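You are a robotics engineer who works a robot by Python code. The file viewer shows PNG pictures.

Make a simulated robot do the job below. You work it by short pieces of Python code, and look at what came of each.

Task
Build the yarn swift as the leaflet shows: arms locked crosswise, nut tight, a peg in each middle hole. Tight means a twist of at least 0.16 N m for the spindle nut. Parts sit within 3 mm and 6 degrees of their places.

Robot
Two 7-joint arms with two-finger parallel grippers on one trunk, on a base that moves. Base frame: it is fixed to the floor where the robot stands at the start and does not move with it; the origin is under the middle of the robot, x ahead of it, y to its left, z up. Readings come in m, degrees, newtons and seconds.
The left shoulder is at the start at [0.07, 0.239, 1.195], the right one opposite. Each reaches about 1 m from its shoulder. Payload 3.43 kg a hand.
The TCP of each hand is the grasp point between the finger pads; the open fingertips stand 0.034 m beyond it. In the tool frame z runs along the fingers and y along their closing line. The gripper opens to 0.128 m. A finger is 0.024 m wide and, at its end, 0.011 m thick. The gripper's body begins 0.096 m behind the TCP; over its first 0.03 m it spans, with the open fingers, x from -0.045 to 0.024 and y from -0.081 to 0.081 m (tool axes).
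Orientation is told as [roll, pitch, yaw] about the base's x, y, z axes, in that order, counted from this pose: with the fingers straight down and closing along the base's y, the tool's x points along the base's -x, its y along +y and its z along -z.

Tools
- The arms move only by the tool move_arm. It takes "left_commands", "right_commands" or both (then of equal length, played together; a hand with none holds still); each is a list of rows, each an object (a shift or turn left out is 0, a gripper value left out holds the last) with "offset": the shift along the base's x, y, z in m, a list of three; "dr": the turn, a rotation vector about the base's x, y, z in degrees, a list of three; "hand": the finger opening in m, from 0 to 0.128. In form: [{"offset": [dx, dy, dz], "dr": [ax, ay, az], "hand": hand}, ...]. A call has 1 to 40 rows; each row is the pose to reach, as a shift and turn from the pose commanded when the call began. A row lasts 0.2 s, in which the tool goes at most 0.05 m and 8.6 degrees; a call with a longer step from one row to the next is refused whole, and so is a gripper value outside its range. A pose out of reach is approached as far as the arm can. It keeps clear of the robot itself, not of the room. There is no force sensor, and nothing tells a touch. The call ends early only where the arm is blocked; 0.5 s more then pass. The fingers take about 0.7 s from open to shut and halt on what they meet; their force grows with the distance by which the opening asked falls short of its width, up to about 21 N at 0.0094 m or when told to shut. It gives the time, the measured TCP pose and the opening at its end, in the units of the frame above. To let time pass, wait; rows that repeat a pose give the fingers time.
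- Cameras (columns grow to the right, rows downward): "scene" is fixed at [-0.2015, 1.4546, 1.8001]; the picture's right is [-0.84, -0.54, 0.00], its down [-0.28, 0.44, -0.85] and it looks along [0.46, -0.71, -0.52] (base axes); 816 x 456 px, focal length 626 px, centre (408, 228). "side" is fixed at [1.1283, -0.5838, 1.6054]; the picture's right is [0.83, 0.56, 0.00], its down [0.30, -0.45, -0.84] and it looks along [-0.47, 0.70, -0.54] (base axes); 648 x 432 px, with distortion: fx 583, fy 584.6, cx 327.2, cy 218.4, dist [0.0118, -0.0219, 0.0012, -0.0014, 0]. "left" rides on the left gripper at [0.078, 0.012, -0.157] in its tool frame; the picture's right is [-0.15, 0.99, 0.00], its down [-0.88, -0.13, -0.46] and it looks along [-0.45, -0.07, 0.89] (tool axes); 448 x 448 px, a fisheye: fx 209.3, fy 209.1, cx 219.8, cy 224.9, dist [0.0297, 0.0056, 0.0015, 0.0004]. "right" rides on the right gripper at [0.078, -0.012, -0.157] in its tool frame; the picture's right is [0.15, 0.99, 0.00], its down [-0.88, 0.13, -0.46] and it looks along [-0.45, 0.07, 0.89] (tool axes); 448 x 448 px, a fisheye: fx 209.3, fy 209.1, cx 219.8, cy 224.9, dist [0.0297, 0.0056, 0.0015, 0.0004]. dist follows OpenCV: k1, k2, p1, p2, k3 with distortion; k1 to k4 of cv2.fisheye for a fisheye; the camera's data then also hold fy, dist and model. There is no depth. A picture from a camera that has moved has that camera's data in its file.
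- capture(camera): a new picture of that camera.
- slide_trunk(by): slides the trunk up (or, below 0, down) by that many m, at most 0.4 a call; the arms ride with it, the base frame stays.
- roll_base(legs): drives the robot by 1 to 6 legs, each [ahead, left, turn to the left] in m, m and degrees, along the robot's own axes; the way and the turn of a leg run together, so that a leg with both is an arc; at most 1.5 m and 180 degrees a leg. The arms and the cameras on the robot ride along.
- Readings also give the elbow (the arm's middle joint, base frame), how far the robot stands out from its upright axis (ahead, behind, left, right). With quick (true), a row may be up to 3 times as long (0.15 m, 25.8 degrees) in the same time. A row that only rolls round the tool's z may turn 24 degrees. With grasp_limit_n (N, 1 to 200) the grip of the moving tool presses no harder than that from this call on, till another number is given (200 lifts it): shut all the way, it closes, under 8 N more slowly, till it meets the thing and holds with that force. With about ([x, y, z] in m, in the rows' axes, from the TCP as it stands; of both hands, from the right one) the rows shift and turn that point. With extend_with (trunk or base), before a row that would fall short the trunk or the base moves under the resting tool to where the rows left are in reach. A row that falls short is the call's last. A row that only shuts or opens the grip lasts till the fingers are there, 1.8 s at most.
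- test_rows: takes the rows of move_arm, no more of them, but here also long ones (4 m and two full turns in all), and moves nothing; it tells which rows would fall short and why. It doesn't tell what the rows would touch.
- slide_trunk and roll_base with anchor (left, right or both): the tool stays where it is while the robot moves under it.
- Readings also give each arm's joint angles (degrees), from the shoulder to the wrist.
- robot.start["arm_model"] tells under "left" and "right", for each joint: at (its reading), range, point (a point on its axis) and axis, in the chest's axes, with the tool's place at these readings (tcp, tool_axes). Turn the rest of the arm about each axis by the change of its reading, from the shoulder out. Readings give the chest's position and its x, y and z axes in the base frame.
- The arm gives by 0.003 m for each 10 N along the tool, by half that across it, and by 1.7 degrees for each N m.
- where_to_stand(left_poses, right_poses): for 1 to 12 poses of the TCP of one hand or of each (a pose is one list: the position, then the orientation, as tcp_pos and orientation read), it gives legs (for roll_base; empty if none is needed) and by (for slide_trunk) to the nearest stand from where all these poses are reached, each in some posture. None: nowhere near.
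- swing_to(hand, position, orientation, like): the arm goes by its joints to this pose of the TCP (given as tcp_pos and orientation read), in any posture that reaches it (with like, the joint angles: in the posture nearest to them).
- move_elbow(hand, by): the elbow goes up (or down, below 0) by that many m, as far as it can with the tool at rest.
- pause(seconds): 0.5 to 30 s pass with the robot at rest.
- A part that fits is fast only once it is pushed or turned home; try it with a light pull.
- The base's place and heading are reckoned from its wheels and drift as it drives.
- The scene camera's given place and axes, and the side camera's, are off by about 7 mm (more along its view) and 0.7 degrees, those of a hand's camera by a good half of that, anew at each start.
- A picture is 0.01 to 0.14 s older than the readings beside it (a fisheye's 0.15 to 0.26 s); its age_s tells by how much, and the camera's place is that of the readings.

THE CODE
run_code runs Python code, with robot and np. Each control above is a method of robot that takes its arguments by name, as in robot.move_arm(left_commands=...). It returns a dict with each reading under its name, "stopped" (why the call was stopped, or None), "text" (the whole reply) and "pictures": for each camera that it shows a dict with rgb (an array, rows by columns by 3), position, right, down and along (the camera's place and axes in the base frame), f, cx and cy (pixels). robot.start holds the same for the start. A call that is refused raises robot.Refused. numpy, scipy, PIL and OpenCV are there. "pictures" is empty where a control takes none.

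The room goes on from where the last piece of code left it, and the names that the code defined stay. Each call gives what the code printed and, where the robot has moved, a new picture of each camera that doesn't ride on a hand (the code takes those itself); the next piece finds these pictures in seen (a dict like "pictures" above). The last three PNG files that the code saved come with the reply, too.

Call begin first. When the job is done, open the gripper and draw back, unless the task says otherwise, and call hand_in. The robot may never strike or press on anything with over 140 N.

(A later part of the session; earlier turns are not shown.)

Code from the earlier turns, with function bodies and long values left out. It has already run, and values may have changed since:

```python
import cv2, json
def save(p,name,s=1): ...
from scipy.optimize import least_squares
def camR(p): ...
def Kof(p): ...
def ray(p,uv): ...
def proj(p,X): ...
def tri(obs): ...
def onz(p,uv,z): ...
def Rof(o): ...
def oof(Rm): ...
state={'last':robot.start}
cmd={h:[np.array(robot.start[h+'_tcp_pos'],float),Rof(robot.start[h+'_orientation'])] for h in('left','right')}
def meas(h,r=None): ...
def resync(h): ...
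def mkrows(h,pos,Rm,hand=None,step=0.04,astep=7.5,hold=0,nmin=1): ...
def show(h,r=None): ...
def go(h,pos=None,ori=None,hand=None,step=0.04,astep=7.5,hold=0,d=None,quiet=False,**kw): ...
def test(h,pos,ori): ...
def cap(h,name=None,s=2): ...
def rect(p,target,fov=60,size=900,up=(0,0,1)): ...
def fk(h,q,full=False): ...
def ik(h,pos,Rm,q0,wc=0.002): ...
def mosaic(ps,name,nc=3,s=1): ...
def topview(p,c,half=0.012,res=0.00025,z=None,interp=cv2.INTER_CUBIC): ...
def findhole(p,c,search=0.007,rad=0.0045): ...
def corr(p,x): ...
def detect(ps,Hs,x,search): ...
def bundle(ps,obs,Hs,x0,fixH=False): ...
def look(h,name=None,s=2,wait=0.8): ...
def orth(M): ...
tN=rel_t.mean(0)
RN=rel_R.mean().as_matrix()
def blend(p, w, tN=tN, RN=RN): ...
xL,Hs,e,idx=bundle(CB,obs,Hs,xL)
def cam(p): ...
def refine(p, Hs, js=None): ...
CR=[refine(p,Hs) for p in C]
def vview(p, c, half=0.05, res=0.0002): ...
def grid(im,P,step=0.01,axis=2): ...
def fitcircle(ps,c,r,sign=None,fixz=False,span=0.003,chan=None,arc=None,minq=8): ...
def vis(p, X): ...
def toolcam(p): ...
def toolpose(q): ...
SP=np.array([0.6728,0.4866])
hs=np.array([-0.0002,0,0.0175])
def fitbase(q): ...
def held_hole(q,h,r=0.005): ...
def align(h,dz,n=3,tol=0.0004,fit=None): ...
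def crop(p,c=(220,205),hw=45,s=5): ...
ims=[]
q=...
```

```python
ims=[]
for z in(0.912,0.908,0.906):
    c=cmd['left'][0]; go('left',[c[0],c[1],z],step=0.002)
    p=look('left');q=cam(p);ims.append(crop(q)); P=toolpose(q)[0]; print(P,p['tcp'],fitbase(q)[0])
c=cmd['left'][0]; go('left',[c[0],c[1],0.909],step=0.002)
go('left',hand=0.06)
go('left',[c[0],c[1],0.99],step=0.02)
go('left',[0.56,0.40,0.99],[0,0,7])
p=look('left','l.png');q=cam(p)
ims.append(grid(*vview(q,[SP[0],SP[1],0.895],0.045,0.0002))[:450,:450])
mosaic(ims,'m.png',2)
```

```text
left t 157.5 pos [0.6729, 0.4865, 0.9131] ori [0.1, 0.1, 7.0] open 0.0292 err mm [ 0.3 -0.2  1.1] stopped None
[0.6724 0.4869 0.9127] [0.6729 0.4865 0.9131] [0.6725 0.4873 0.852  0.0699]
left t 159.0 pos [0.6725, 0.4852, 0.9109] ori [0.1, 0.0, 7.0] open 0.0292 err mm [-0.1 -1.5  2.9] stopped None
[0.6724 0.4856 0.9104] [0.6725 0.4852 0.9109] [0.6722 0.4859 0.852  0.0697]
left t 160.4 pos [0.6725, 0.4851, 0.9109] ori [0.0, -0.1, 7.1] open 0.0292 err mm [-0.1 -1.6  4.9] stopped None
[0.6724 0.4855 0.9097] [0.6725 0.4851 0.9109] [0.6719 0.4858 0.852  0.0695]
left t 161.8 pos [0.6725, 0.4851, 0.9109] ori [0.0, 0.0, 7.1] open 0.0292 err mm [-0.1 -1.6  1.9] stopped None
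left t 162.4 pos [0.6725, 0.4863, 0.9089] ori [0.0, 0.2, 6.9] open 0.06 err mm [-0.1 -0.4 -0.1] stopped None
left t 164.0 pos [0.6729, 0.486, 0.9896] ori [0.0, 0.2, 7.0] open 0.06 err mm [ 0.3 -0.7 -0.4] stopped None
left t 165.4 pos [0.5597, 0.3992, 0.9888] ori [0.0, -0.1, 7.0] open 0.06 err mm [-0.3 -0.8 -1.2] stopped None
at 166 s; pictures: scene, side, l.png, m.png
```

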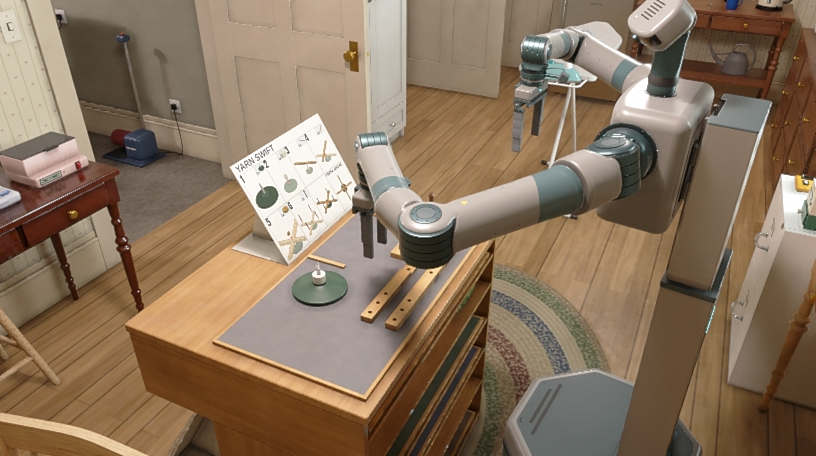

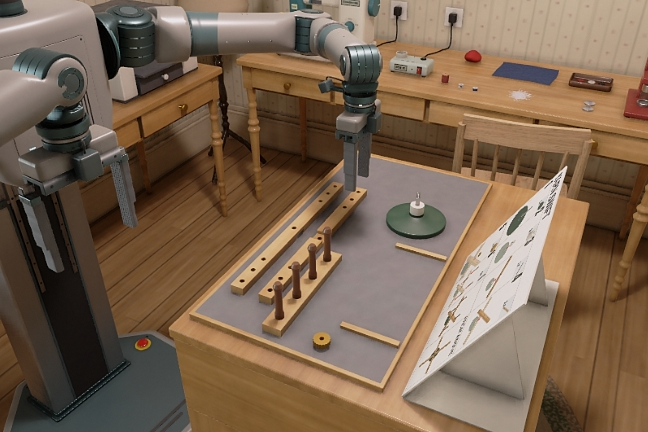

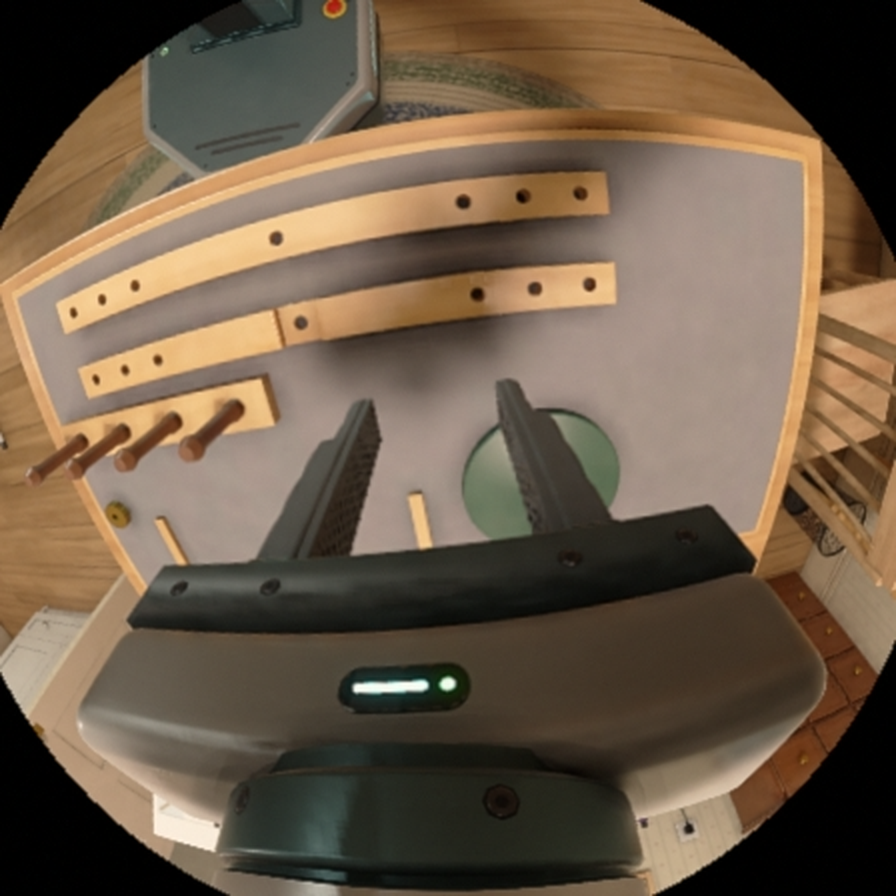

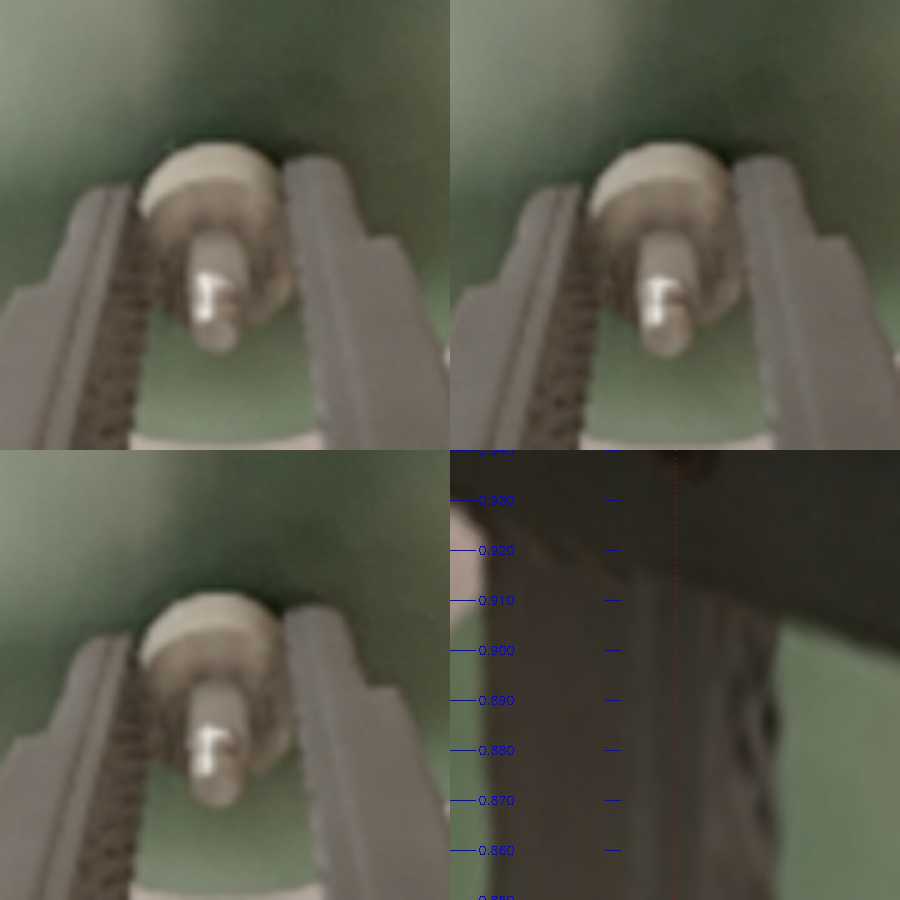

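```python
def overlay_top(q,c,half,res,z):
    im,P=topview(q,[c[0],c[1],z],half,res); im=im.copy()
    px=lambda x,y:(int(round((c[1]-y+half)/res)),int(round((c[0]-x+half)/res)))
    for g in np.arange(0,1.2,0.05):
        cv2.line(im,px(g,-1),px(g,2),(0,0,255),1); cv2.line(im,px(-1,g),px(2,g),(0,0,255),1)
        cv2.putText(im,'%.2f'%g,(2,px(g,0)[1]-2),0,0.4,(255,0,0),1); cv2.putText(im,'%.2f'%g,(px(0,g)[0]+2,12),0,0.4,(255,0,0),1)
    return im,px
ims=[]
for i in (4,3,17,19):
    im,px=overlay_top(CR[i],[0.72,0.42],0.3,0.0008,0.836)
    ims.append(im)
mosaic(ims,'m.png',2)
```

```text
at 166 s; pictures: m.png
```

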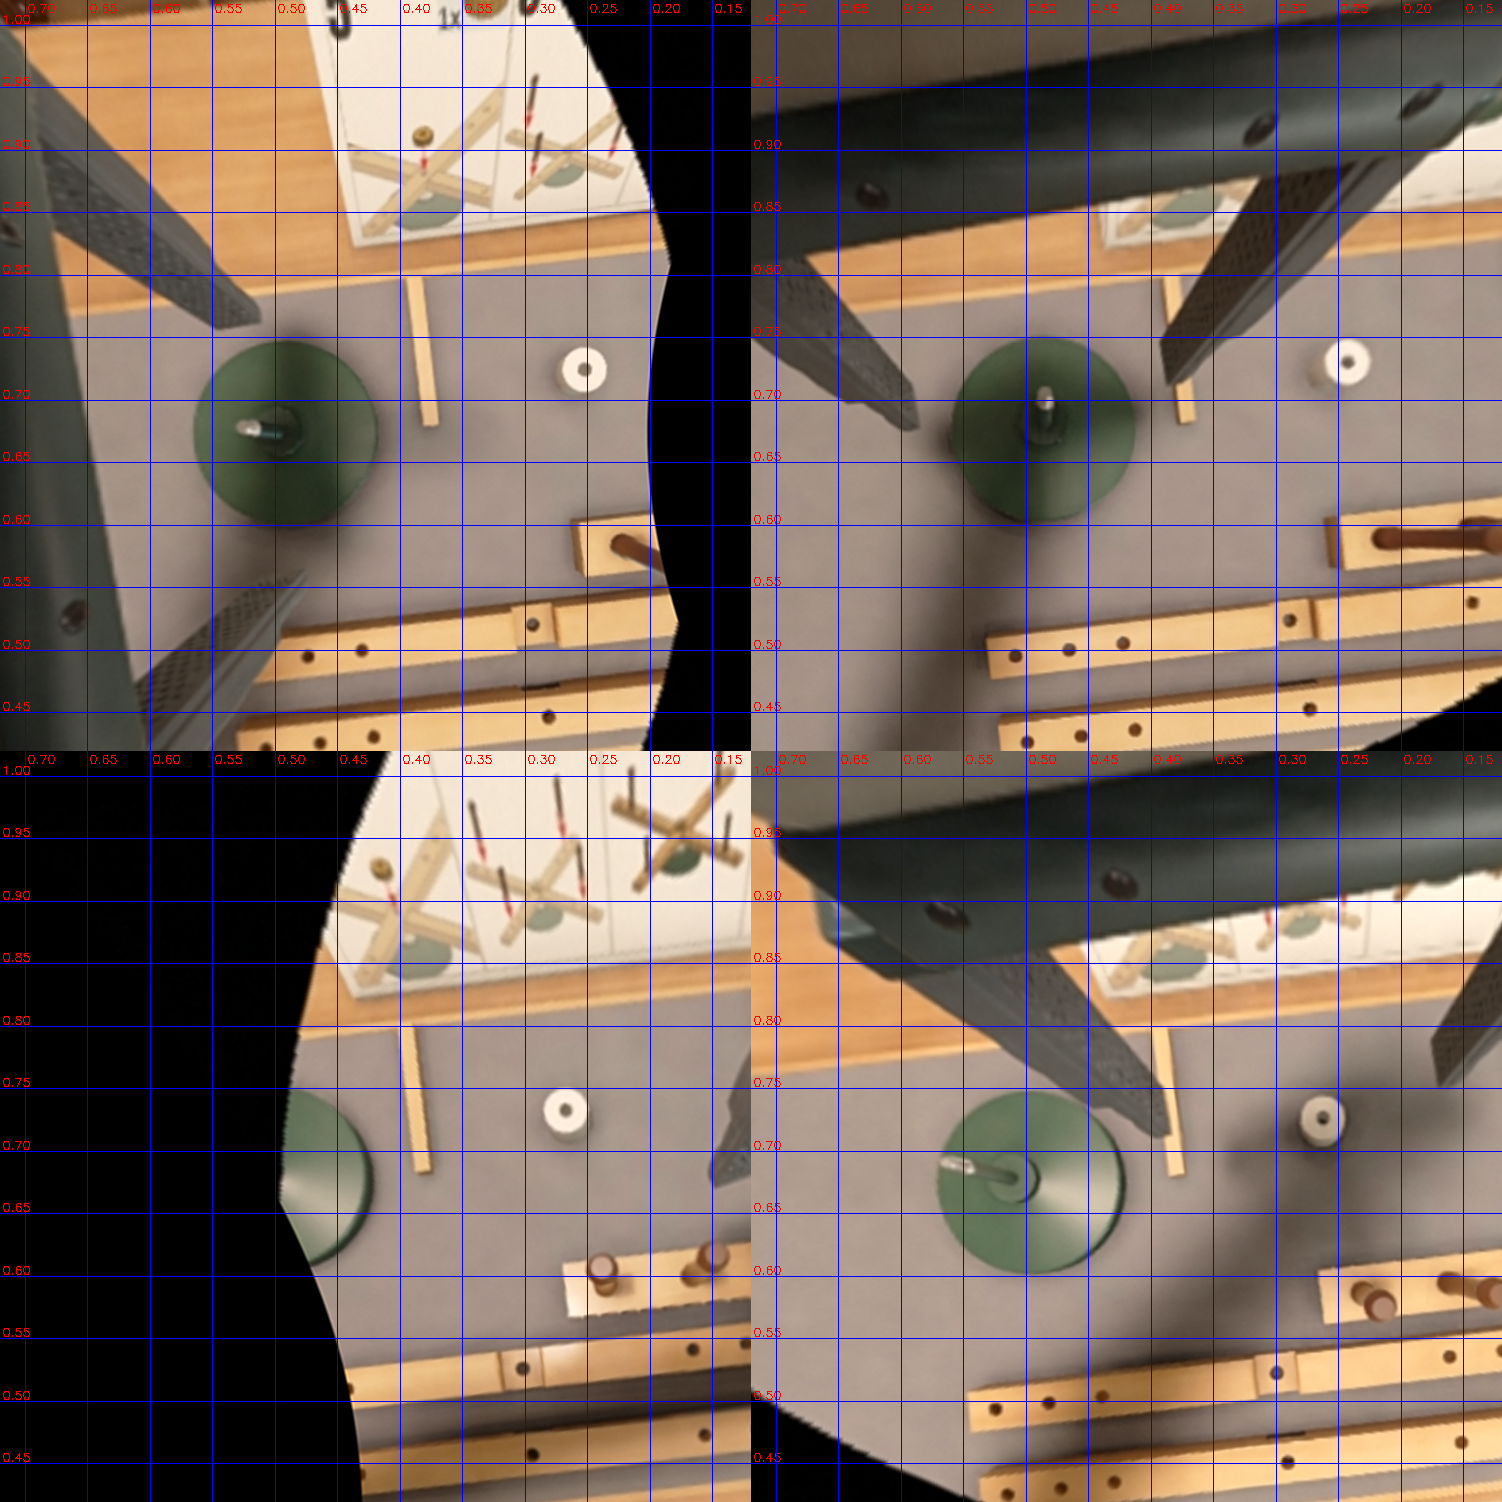

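```python
def uvec(a): return np.array([np.cos(np.radians(a)),np.sin(np.radians(a)),0])
aB=np.degrees(np.arctan2(*(Hs[13]-Hs[7])[[1,0]])); aA=np.degrees(np.arctan2(*(Hs[6]-Hs[0])[[1,0]]));print(aA,aB)
G=Hs[10]+0.029*uvec(aB)
go('left',[G[0],G[1],0.99],[0,0,aB],hand=0.052)
go('left',[G[0],G[1],0.915],step=0.02)
p=look('left','l.png');q=refine(p,Hs);P,Rt=toolpose(q);print(P,oof(Rt),G,p['q'])
```

```text
96.54370202999804 96.53271309238326
left t 169.0 pos [0.5252, 0.3272, 0.9897] ori [0.2, -0.3, 96.6] open 0.052 err mm [ 1.4 -0.4 -0.3] stopped None
left t 170.2 pos [0.523, 0.3273, 0.9146] ori [0.3, -0.2, 96.5] open 0.052 err mm [-0.8 -0.3 -0.4] stopped None
[0.5224 0.3282 0.9154] [ 0.1146 -0.1423 96.4995] [0.5238 0.3276 0.8504] [67.9, 58.6, -75.7, 116.2, 77.7, -90.9, 152.5]
at 171 s; pictures: scene, side, l.png
```

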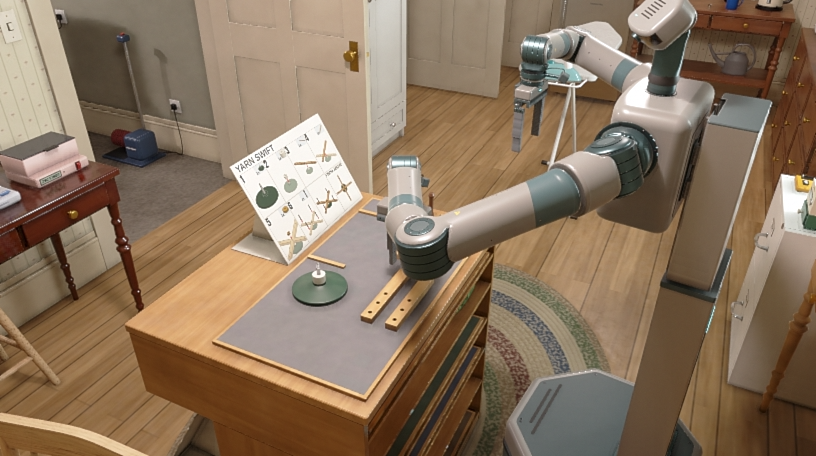

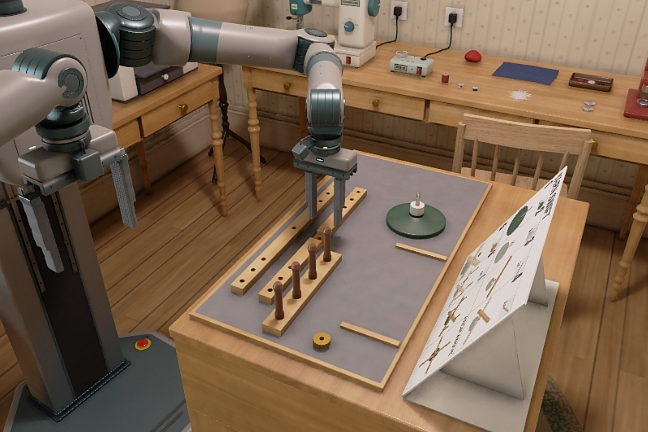

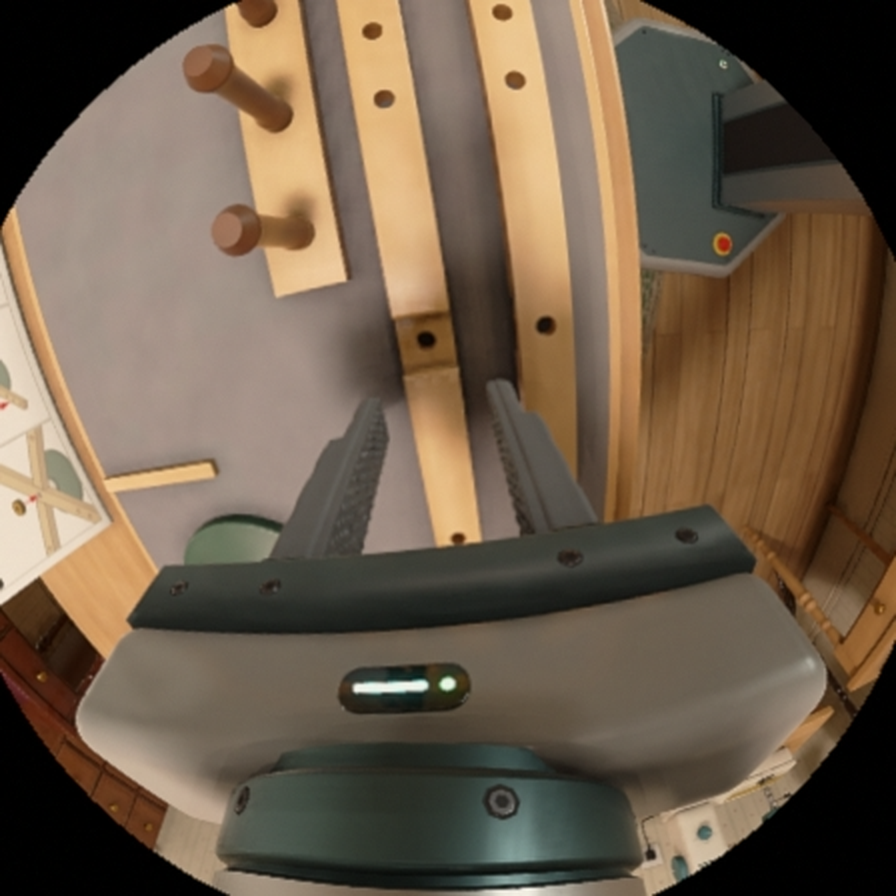

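```python
go('left',[G[0]+0.001,G[1],0.878],step=0.012)
go('left',hand=0.0)
p=look('left');q=cam(p);P,Rt=toolpose(q);print(P,p['open'])
def holes_tool(q,Ht,search=0.004):
    P,Rt=toolpose(q); out={}
    for j,h in Ht.items():
        f=findhole(q,P+Rt@h,search)
        if f: out[j]=(f[0],Rt.T@(f[2]-P),f[1])
    return out
HtB={j:Rt.T@(Hs[j]-P) for j in(8,9,10)}
o0=holes_tool(q,HtB)
for j in o0: print(j,o0[j]); HtB[j]=o0[j][1]
go('left',d=[0,0,0.015],step=0.005)
p=look('left','l.png');q=cam(p)
o1=holes_tool(q,HtB,0.006)
for j in o1: print(j,o1[j])
```

```text
left t 172.2 pos [0.523, 0.3275, 0.8781] ori [0.3, -0.2, 96.5] open 0.052 err mm [-1.8 -0.1  0.1] stopped None
left t 172.7 pos [0.523, 0.3275, 0.8781] ori [0.3, -0.2, 96.5] open 0.0296 err mm [-1.8 -0.1  0.1] stopped None
[0.5232 0.3271 0.8787] 0.0298
9 (array([187.9886,  36.1449]), array([0.1582, 0.0001, 0.0194]), np.float64(0.0052071663805962395))
10 (array([213.1095, 179.1202]), array([0.0286, 0.0001, 0.0282]), np.float64(0.005133524125934208))
left t 175.5 pos [0.5236, 0.3278, 0.8938] ori [0.3, -0.2, 96.5] open 0.0298 err mm [-1.2  0.2  0.8] stopped None
9 (array([188.0102,  36.1799]), array([0.1582, 0.0001, 0.0194]), np.float64(0.005231469821822391))
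10 (array([213.2714, 178.4103]), array([0.0293, 0.0004, 0.0282]), np.float64(0.004717529335895271))
at 176 s; pictures: scene, side, l.png
```

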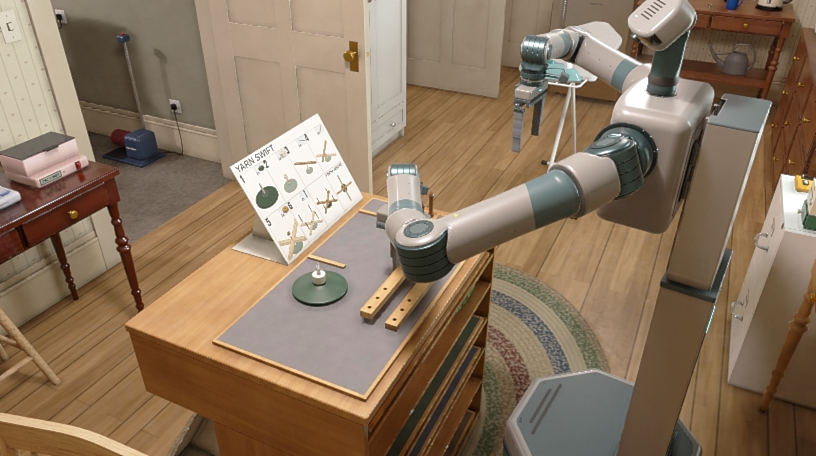

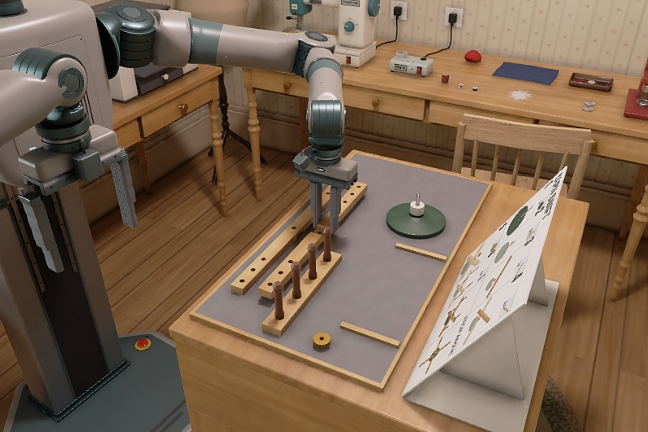

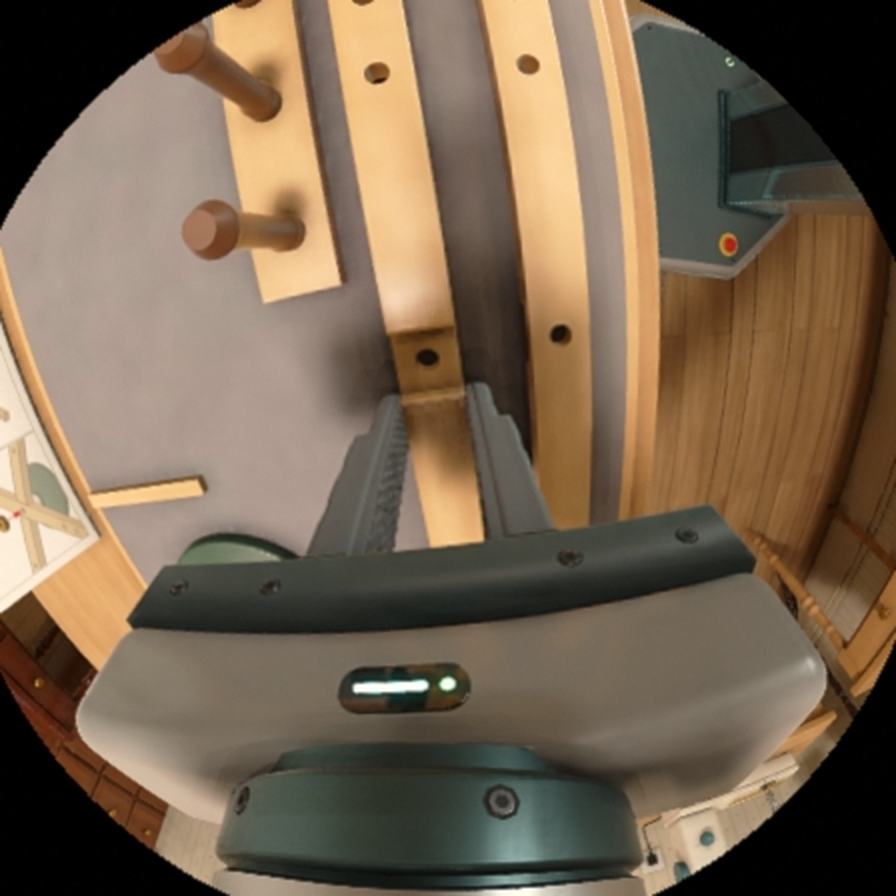

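```python
hB=np.array([0.0286,0.0001,0.0282])
c=cmd['left'][0]; go('left',[c[0],c[1],1.02],step=0.015)
def tcp_for(h,xy,yaw,z):
    o=Rof([0,0,yaw])@h; return np.array([xy[0]-o[0],xy[1]-o[1],z])
T=tcp_for(hB,SP,115,1.02); test('left',T,[0,0,115])
go('left',T,[0,0,115],step=0.02,astep=3)
go('left',tcp_for(hB,SP,115,0.975),step=0.012)
p=look('left','l.png');q=cam(p);P,Rt=toolpose(q);print(p['q'],P+Rt@hB)
o1=holes_tool(q,HtB,0.006)
for j in o1: print(j,o1[j])
print(fitbase(q))
```

```text
left t 178.5 pos [0.5238, 0.3295, 1.0195] ori [0.3, -0.2, 96.5] open 0.0298 err mm [-1.   1.9 -0.5] stopped None
every row is in reach
left t 181.9 pos [0.6603, 0.5141, 1.0177] ori [0.2, -0.1, 115.1] open 0.0298 err mm [-0.5  1.5 -2.3] stopped None
left t 183.3 pos [0.661, 0.5119, 0.9741] ori [0.2, -0.1, 115.1] open 0.0298 err mm [ 0.2 -0.7 -0.9] stopped None
[76.0, 56.7, -71.4, 75.5, 80.8, -94.6, 132.3] [0.6726 0.4865 0.9453]
9 (array([188.0224,  36.1037]), array([0.1583, 0.0001, 0.0194]), np.float64(0.005139354850636735))
10 (array([212.8783, 180.3809]), array([ 0.0275, -0.0003,  0.0282]), np.float64(0.0048958024938727356))
(array([0.673 , 0.4866, 0.852 , 0.0699]), np.float64(0.2681286433072194), 29)
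at 184 s; pictures: scene, side, l.png
```

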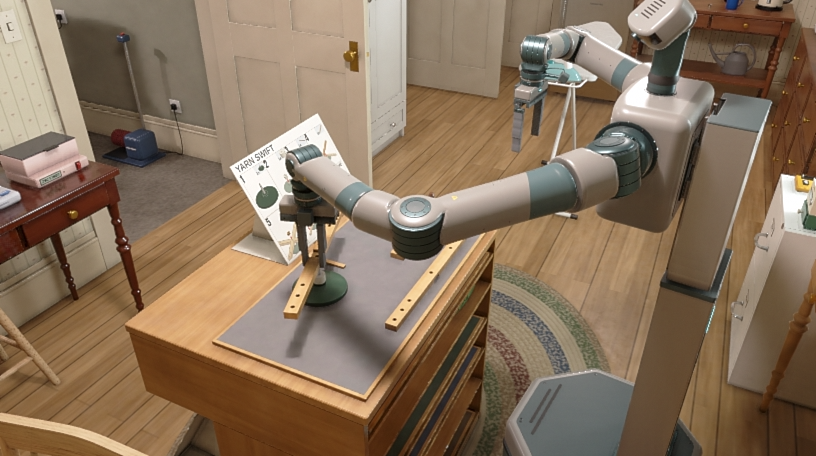

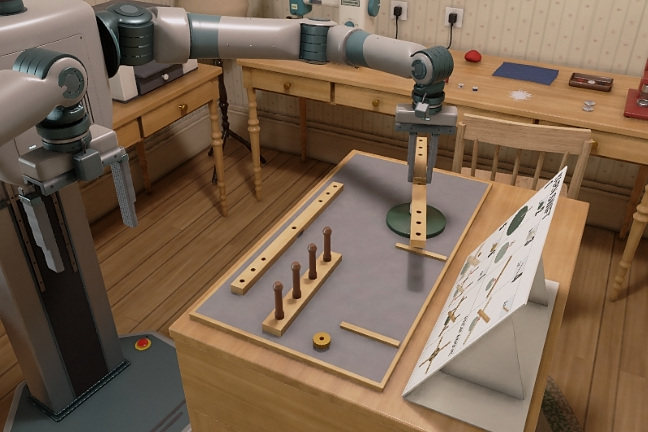

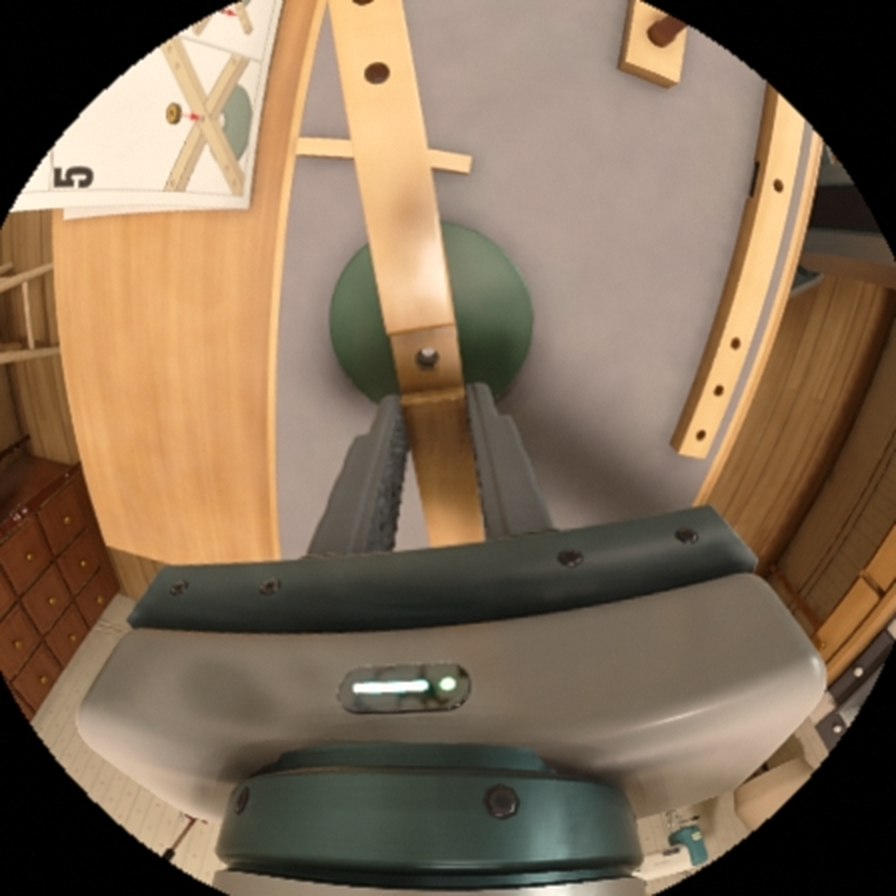

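```python
def descend(zs,step=0.002,lim=0.002,c0=(215,190),extra=None):
    ims=[]
    for z in zs:
        c=cmd['left'][0]; go('left',[c[0],c[1],z],step=step,quiet=True)
        p=look('left');q=cam(p);ims.append(crop(q,c0)); P,Rt=toolpose(q)
        zz=0.5*(p['tcp'][2]+(np.array(p['position'])-orth(camR(p))@RN.T@tN)[2])
        print('cmd z',z,'pose',P,'z lag mm',round((zz-z)*1000,1),'ori',state['last']['left_orientation'],extra(q) if extra else '')
        if zz-z>lim: print('resisted'); break
    mosaic(ims,'m.png',3)
    return q
c=cmd['left'][0]; go('left',[c[0],c[1],0.967],step=0.004)
q,d=align(hB,0.009)
q=descend([0.958,0.951,0.944,0.937],extra=lambda q:fitbase(q)[0][:2])
```

```text
left t 185.0 pos [0.6603, 0.5133, 0.9669] ori [0.2, -0.1, 115.1] open 0.0298 err mm [-0.5  0.7 -0.1] stopped None
target [0.673  0.4863 0.852  0.0699] 0.19 29 held [0.6723 0.4863 0.9289] d mm [ 0.7659 -0.0884]
target [0.6726 0.4865 0.852  0.0701] 0.27 29 held [0.6729 0.4863 0.9289] d mm [-0.2769  0.2365]
cmd z 0.958 pose [0.6613 0.5122 0.9581] z lag mm 0.2 ori [0.1, -0.1, 115.1] [0.6728 0.4862]
cmd z 0.951 pose [0.6618 0.5118 0.9508] z lag mm -0.3 ori [0.2, -0.1, 115.1] [0.6737 0.4859]
cmd z 0.944 pose [0.6613 0.5115 0.9435] z lag mm -0.8 ori [0.2, -0.1, 115.1] [0.6734 0.4859]
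cmd z 0.937 pose [0.6621 0.5121 0.9365] z lag mm -0.7 ori [0.3, -0.1, 115.0] [0.6739 0.4862]
at 195 s; pictures: scene, side, m.png
```

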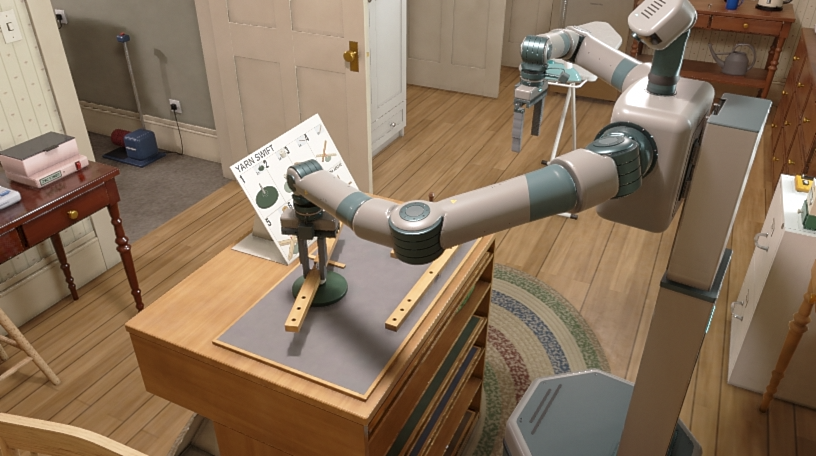

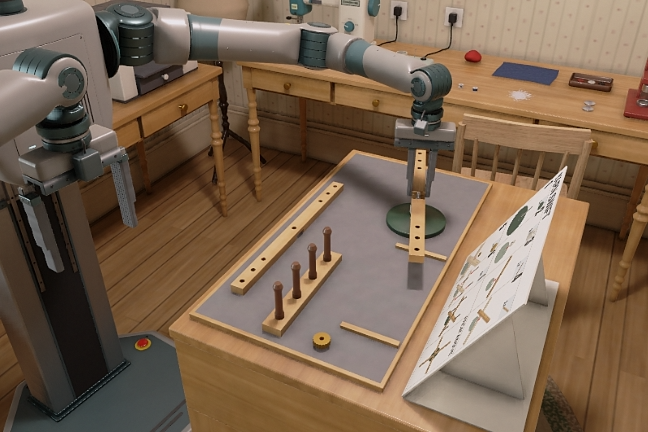

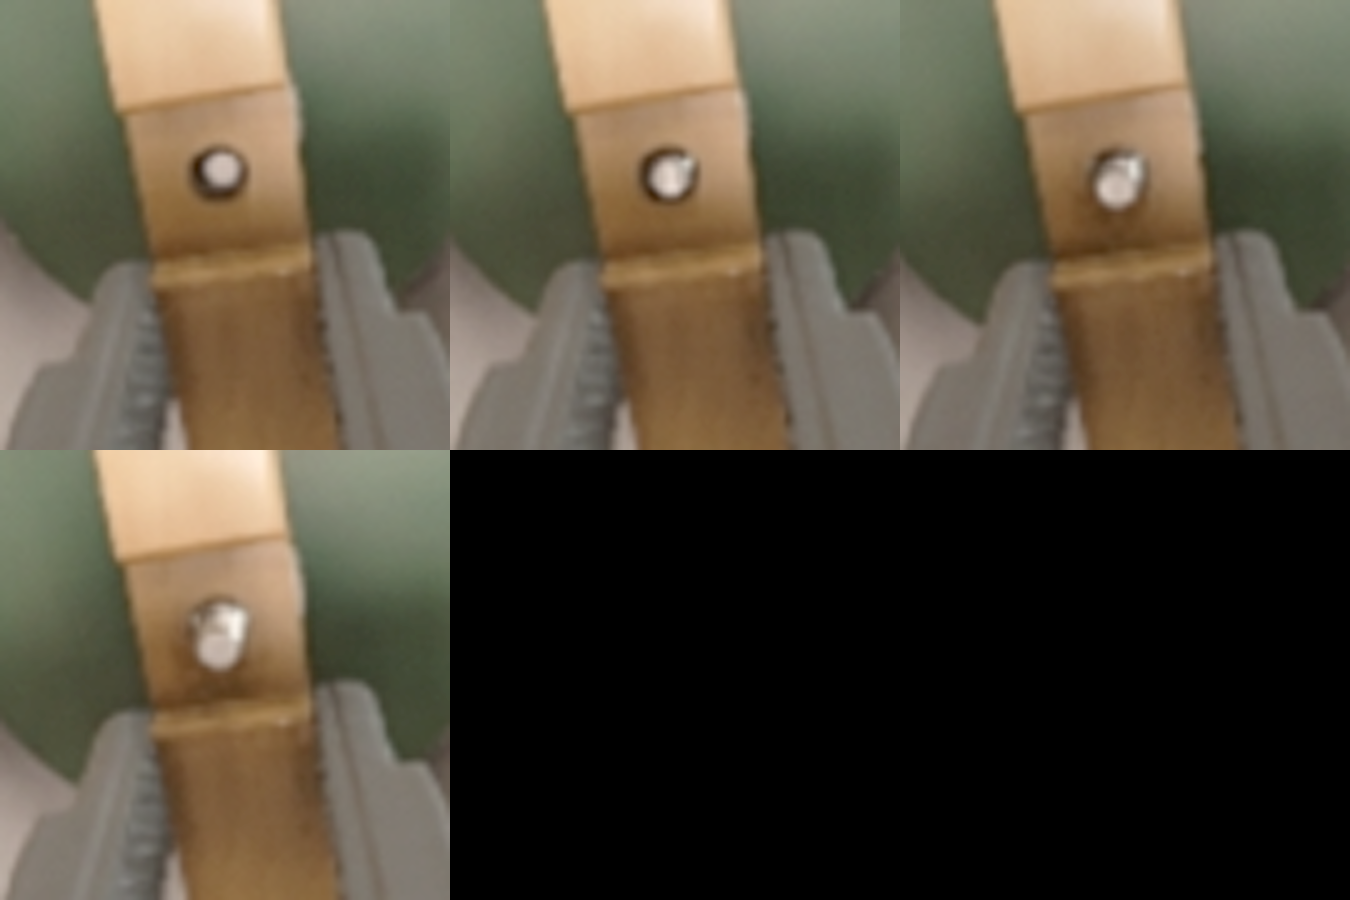

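```python
q=descend([0.932,0.9295,0.928],step=0.0015,extra=lambda q:(fitbase(q)[0][:2],holes_tool(q,{9:HtB[9]})))
c=cmd['left'][0]; go('left',[c[0],c[1],0.930])
go('left',hand=0.036); go('left',hand=0.06)
go('left',[c[0],c[1],1.03],step=0.015)
p=look('left','l.png');q=cam(p)
```

```text
cmd z 0.932 pose [0.6614 0.5118 0.9323] z lag mm 0.4 ori [0.3, -0.1, 115.0] (array([0.673 , 0.4863]), {9: (array([188.0662,  36.138 ]), array([0.1582, 0.0001, 0.0194]), np.float64(0.005168074542215011))})
cmd z 0.9295 pose [0.6615 0.512  0.9304] z lag mm 1.3 ori [0.4, 0.0, 115.1] (array([0.673 , 0.4864]), {9: (array([188.0694,  36.1367]), array([0.1582, 0.0001, 0.0194]), np.float64(0.005171542915745105))})
cmd z 0.928 pose [0.661  0.5127 0.9281] z lag mm 0.1 ori [0.1, 0.1, 115.1] (array([0.6729, 0.4873]), {9: (array([188.0676,  36.1306]), array([0.1582, 0.0001, 0.0194]), np.float64(0.005174310287844759))})
left t 200.5 pos [0.6617, 0.5144, 0.9284] ori [0.2, 0.0, 115.1] open 0.0298 err mm [ 0.1  1.9 -1.6] stopped None
left t 201.1 pos [0.6617, 0.513, 0.9299] ori [0.4, -0.1, 115.0] open 0.0356 err mm [ 0.1  0.5 -0.1] stopped None
left t 201.7 pos [0.6614, 0.5125, 0.9301] ori [-0.2, -0.1, 115.0] open 0.06 err mm [-0.2  0.   0.1] stopped None
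left t 203.6 pos [0.6606, 0.5124, 1.0305] ori [-0.2, -0.1, 115.1] open 0.06 err mm [-1.  -0.1  0.5] stopped None
at 204 s; pictures: scene, side, m.png, l.png
```

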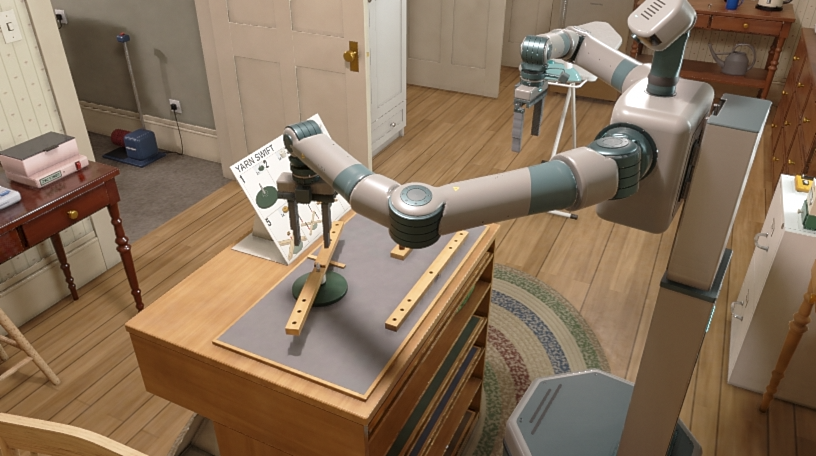

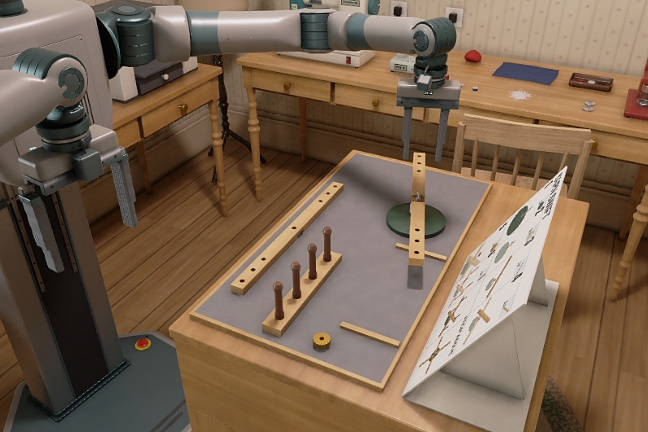

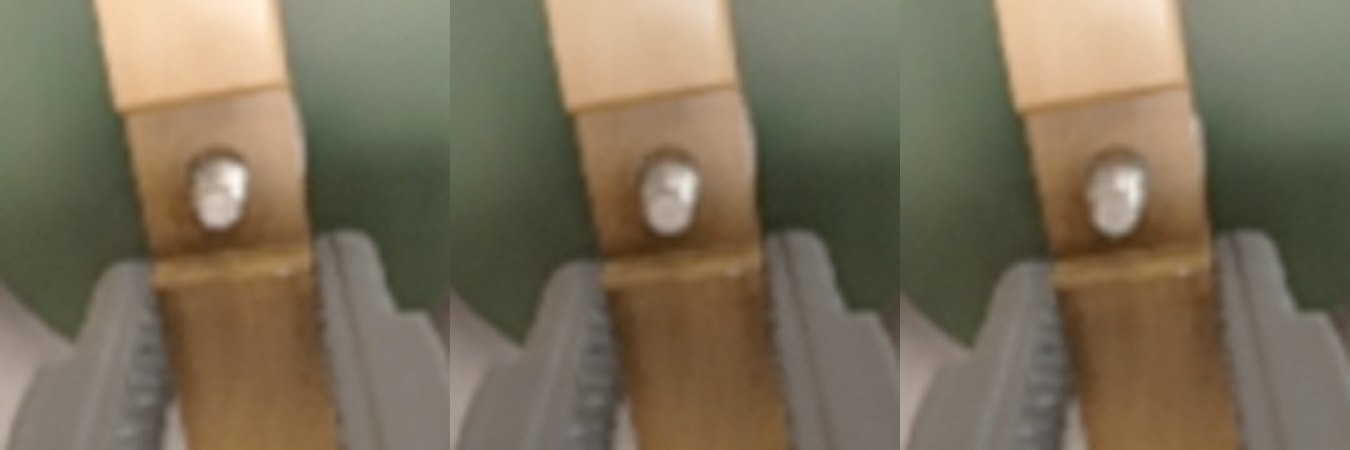

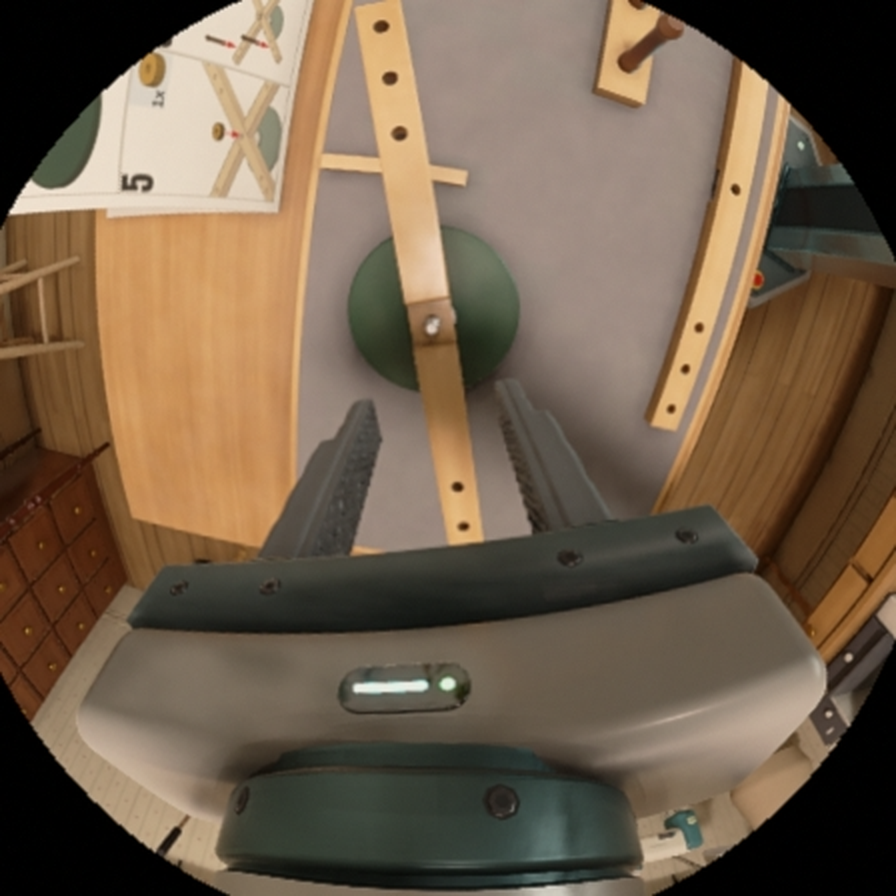

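```python
RS=np.array([-0.2100,-0.170,-0.130,0.130,0.170,0.2100])
def armholes(v,rs=RS):
    return np.array([v[0],v[1],v[2]])+rs[:,None]*(uvec(v[3])+[0,0,np.radians(v[4])])
def fitarm(qs,v0,search=0.006,rs=RS,zs=0.003):
    v=np.array(v0,float)
    for s in(search,0.003):
        X=armholes(v,rs); ob=[]
        for q in qs:
            for j,x in enumerate(X):
                d=x-q['position']
                if -d[2]/np.linalg.norm(d)<0.6: continue
                f=findhole(q,x,s)
                if f and 0.0038<f[1]<0.006: ob.append((q,j,f[0]))
        def res(w):
            X=armholes(w,rs)
            return np.r_[np.concatenate([proj(q,X[j])[0]-uv for q,j,uv in ob])/0.3,(w[:2]-v0[:2])/0.003,(w[2]-v0[2])/zs,(w[4]-v0[4])/1.0]
        r=least_squares(res,v,loss='soft_l1',x_scale=[1e-3,1e-3,1e-3,0.2,0.2]); v=r.x
    return v,[j for _,j,_ in ob],np.round(np.median(np.abs(r.fun[:-4]))*0.3,2)
qa=q
go('left',[0.68,0.49,1.03],[0,0,25]); qb=cam(look('left'))
go('left',[0.63,0.47,1.03],[0,0,25]); qc=cam(look('left'))
v0=np.array([SP[0],SP[1],0.911,115,0])
for qs in([qa],[qb],[qc],[qa,qb,qc]): print(fitarm(qs,v0))
vB=fitarm([qa,qb,qc],v0)[0]
G=Hs[3]+0.032*uvec(aA)
go('left',[G[0],G[1],1.03],[0,0,aA],hand=0.052)
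go('left',[G[0],G[1],0.915],step=0.02)
p=look('left','l.png');q=refine(p,Hs[:7]);P,Rt=toolpose(q);print(P,oof(Rt),G,p['q'])
```

```text
left t 207.3 pos [0.68, 0.489, 1.0298] ori [0.0, 0.4, 25.2] open 0.06 err mm [ 0.  -1.  -0.2] stopped None
left t 209.0 pos [0.6276, 0.4711, 1.0302] ori [0.0, 0.1, 25.2] open 0.06 err mm [-2.4  1.1  0.2] stopped None
(array([  0.6732,   0.4862,   0.9085, 115.1206,  -0.027 ]), [0, 1, 2, 3, 4], np.float64(0.04))
(array([  0.6726,   0.4869,   0.9099, 115.1415,   0.1017]), [0, 1, 2, 3, 4, 5], np.float64(0.01))
(array([  0.6726,   0.487 ,   0.9092, 115.1644,   0.09  ]), [0, 1, 2, 3, 4, 5], np.float64(0.03))
(array([  0.6728,   0.4868,   0.9094, 115.1504,   0.0866]), [0, 1, 2, 3, 4, 0, 1, 2, 3, 4, 5, 0, 1, 2, 3, 4, 5], np.float64(0.12))
left t 212.4 pos [0.4585, 0.3226, 1.0314] ori [0.1, 0.1, 96.4] open 0.0518 err mm [-1.   0.9  1.4] stopped None
left t 214.0 pos [0.4602, 0.3215, 0.9147] ori [0.2, 0.0, 96.3] open 0.0518 err mm [ 0.7 -0.2 -0.3] stopped None
[0.46   0.3214 0.9148] [ 0.06    0.0619 96.3371] [0.4595 0.3217 0.8589] [62.6, 62.6, -71.9, 127.6, 76.3, -92.2, 159.0]
at 215 s; pictures: scene, side, l.png
```

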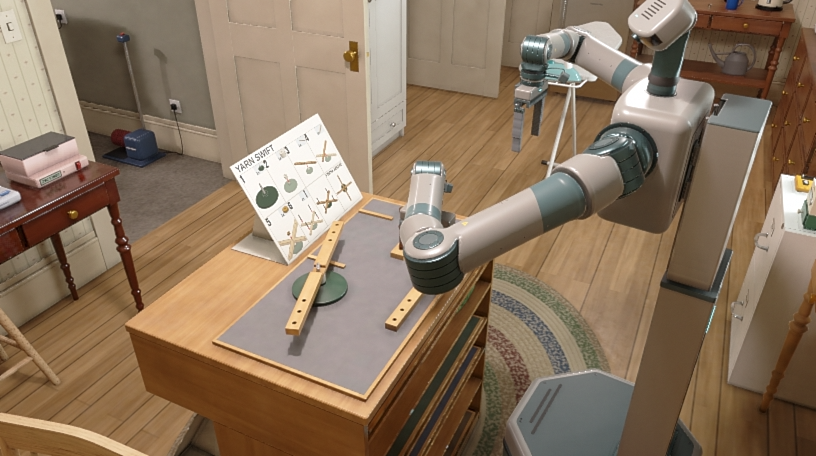

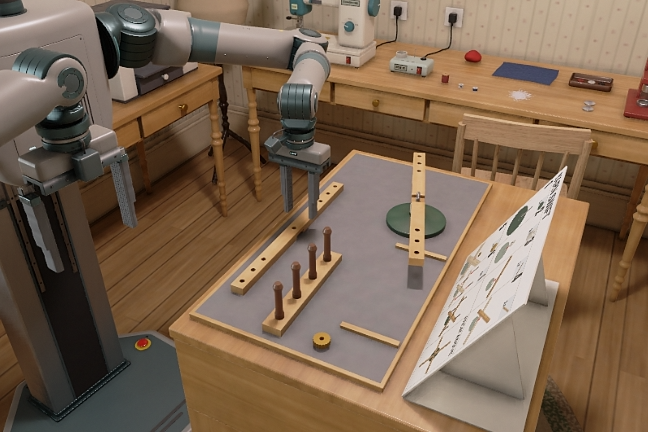

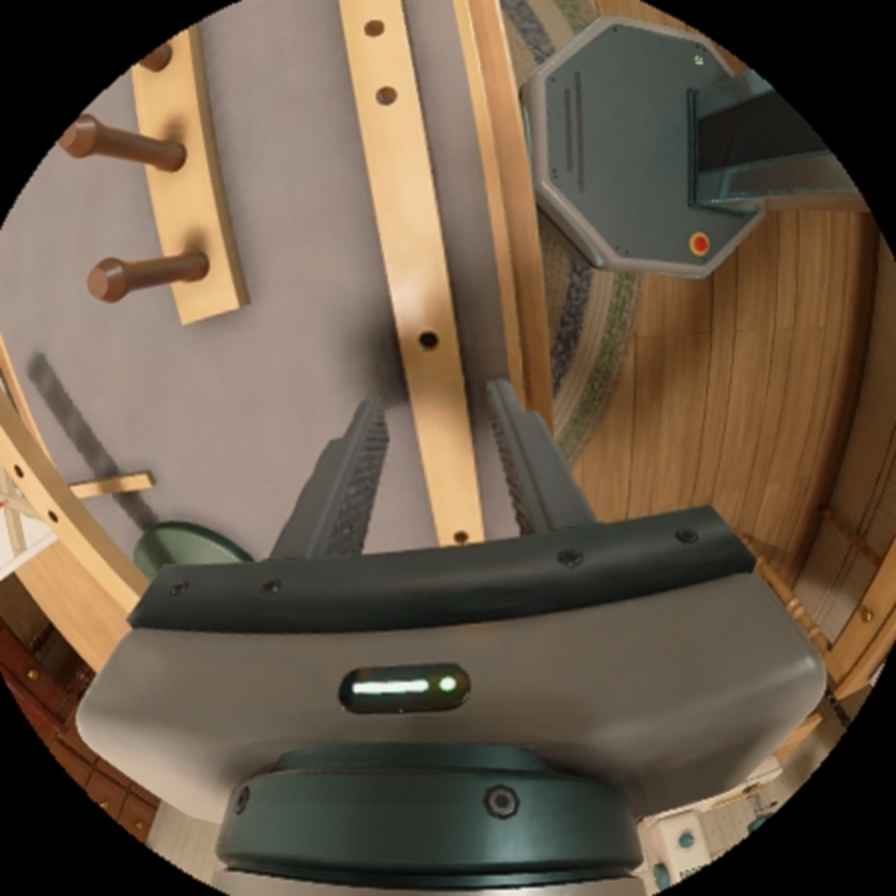

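```python
go('left',hand=0.044)
go('left',[G[0]-0.0003,G[1]+0.0003,0.8795],step=0.012)
go('left',hand=0.0)
p=look('left');q=cam(p);P,Rt=toolpose(q);print(P,p['open'])
HtA={j:Rt.T@(Hs[j]-P) for j in(2,3)}
o0=holes_tool(q,HtA)
for j in o0: print(j,o0[j]); HtA[j]=o0[j][1]
go('left',d=[0,0,0.015],step=0.005)
p=look('left');q=cam(p)
o1=holes_tool(q,HtA,0.006)
for j in o1: print(j,o1[j])
c=cmd['left'][0]; go('left',[c[0],c[1],1.02],step=0.015)
p=look('left','l.png');q=cam(p)
o1=holes_tool(q,HtA,0.006)
for j in o1: print(j,o1[j])
```

```text
left t 215.4 pos [0.4602, 0.3215, 0.9151] ori [0.2, 0.0, 96.3] open 0.0439 err mm [ 0.7 -0.2  0.1] stopped None
left t 216.5 pos [0.4597, 0.3212, 0.8797] ori [0.2, 0.0, 96.3] open 0.0439 err mm [ 0.5 -0.8  0.2] stopped None
left t 217.1 pos [0.4598, 0.3213, 0.8797] ori [0.2, 0.1, 96.3] open 0.0297 err mm [ 0.6 -0.7  0.2] stopped None
[0.4596 0.3212 0.8797] 0.0299
2 (array([187.1245,  33.8643]), array([ 0.1614, -0.0005,  0.0213]), np.float64(0.005152856134204667))
3 (array([212.3944, 177.6029]), array([0.032 , 0.0002, 0.0208]), np.float64(0.0049534206626730155))
left t 219.1 pos [0.4596, 0.3209, 0.8942] ori [0.2, 0.0, 96.3] open 0.0299 err mm [ 0.4 -1.1 -0.3] stopped None
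2 (array([187.1566,  33.8901]), array([ 0.1614, -0.0005,  0.0213]), np.float64(0.0051751912950541165))
3 (array([212.3136, 177.1431]), array([0.0324, 0.0002, 0.0208]), np.float64(0.004713889275425975))
left t 222.1 pos [0.4578, 0.3222, 1.0206] ori [0.2, 0.0, 96.3] open 0.0299 err mm [-1.4  0.2  0.6] stopped None
2 (array([187.0328,  33.6149]), array([ 0.1617, -0.0005,  0.0213]), np.float64(0.0049723665910750385))
at 223 s; pictures: scene, side, l.png
```

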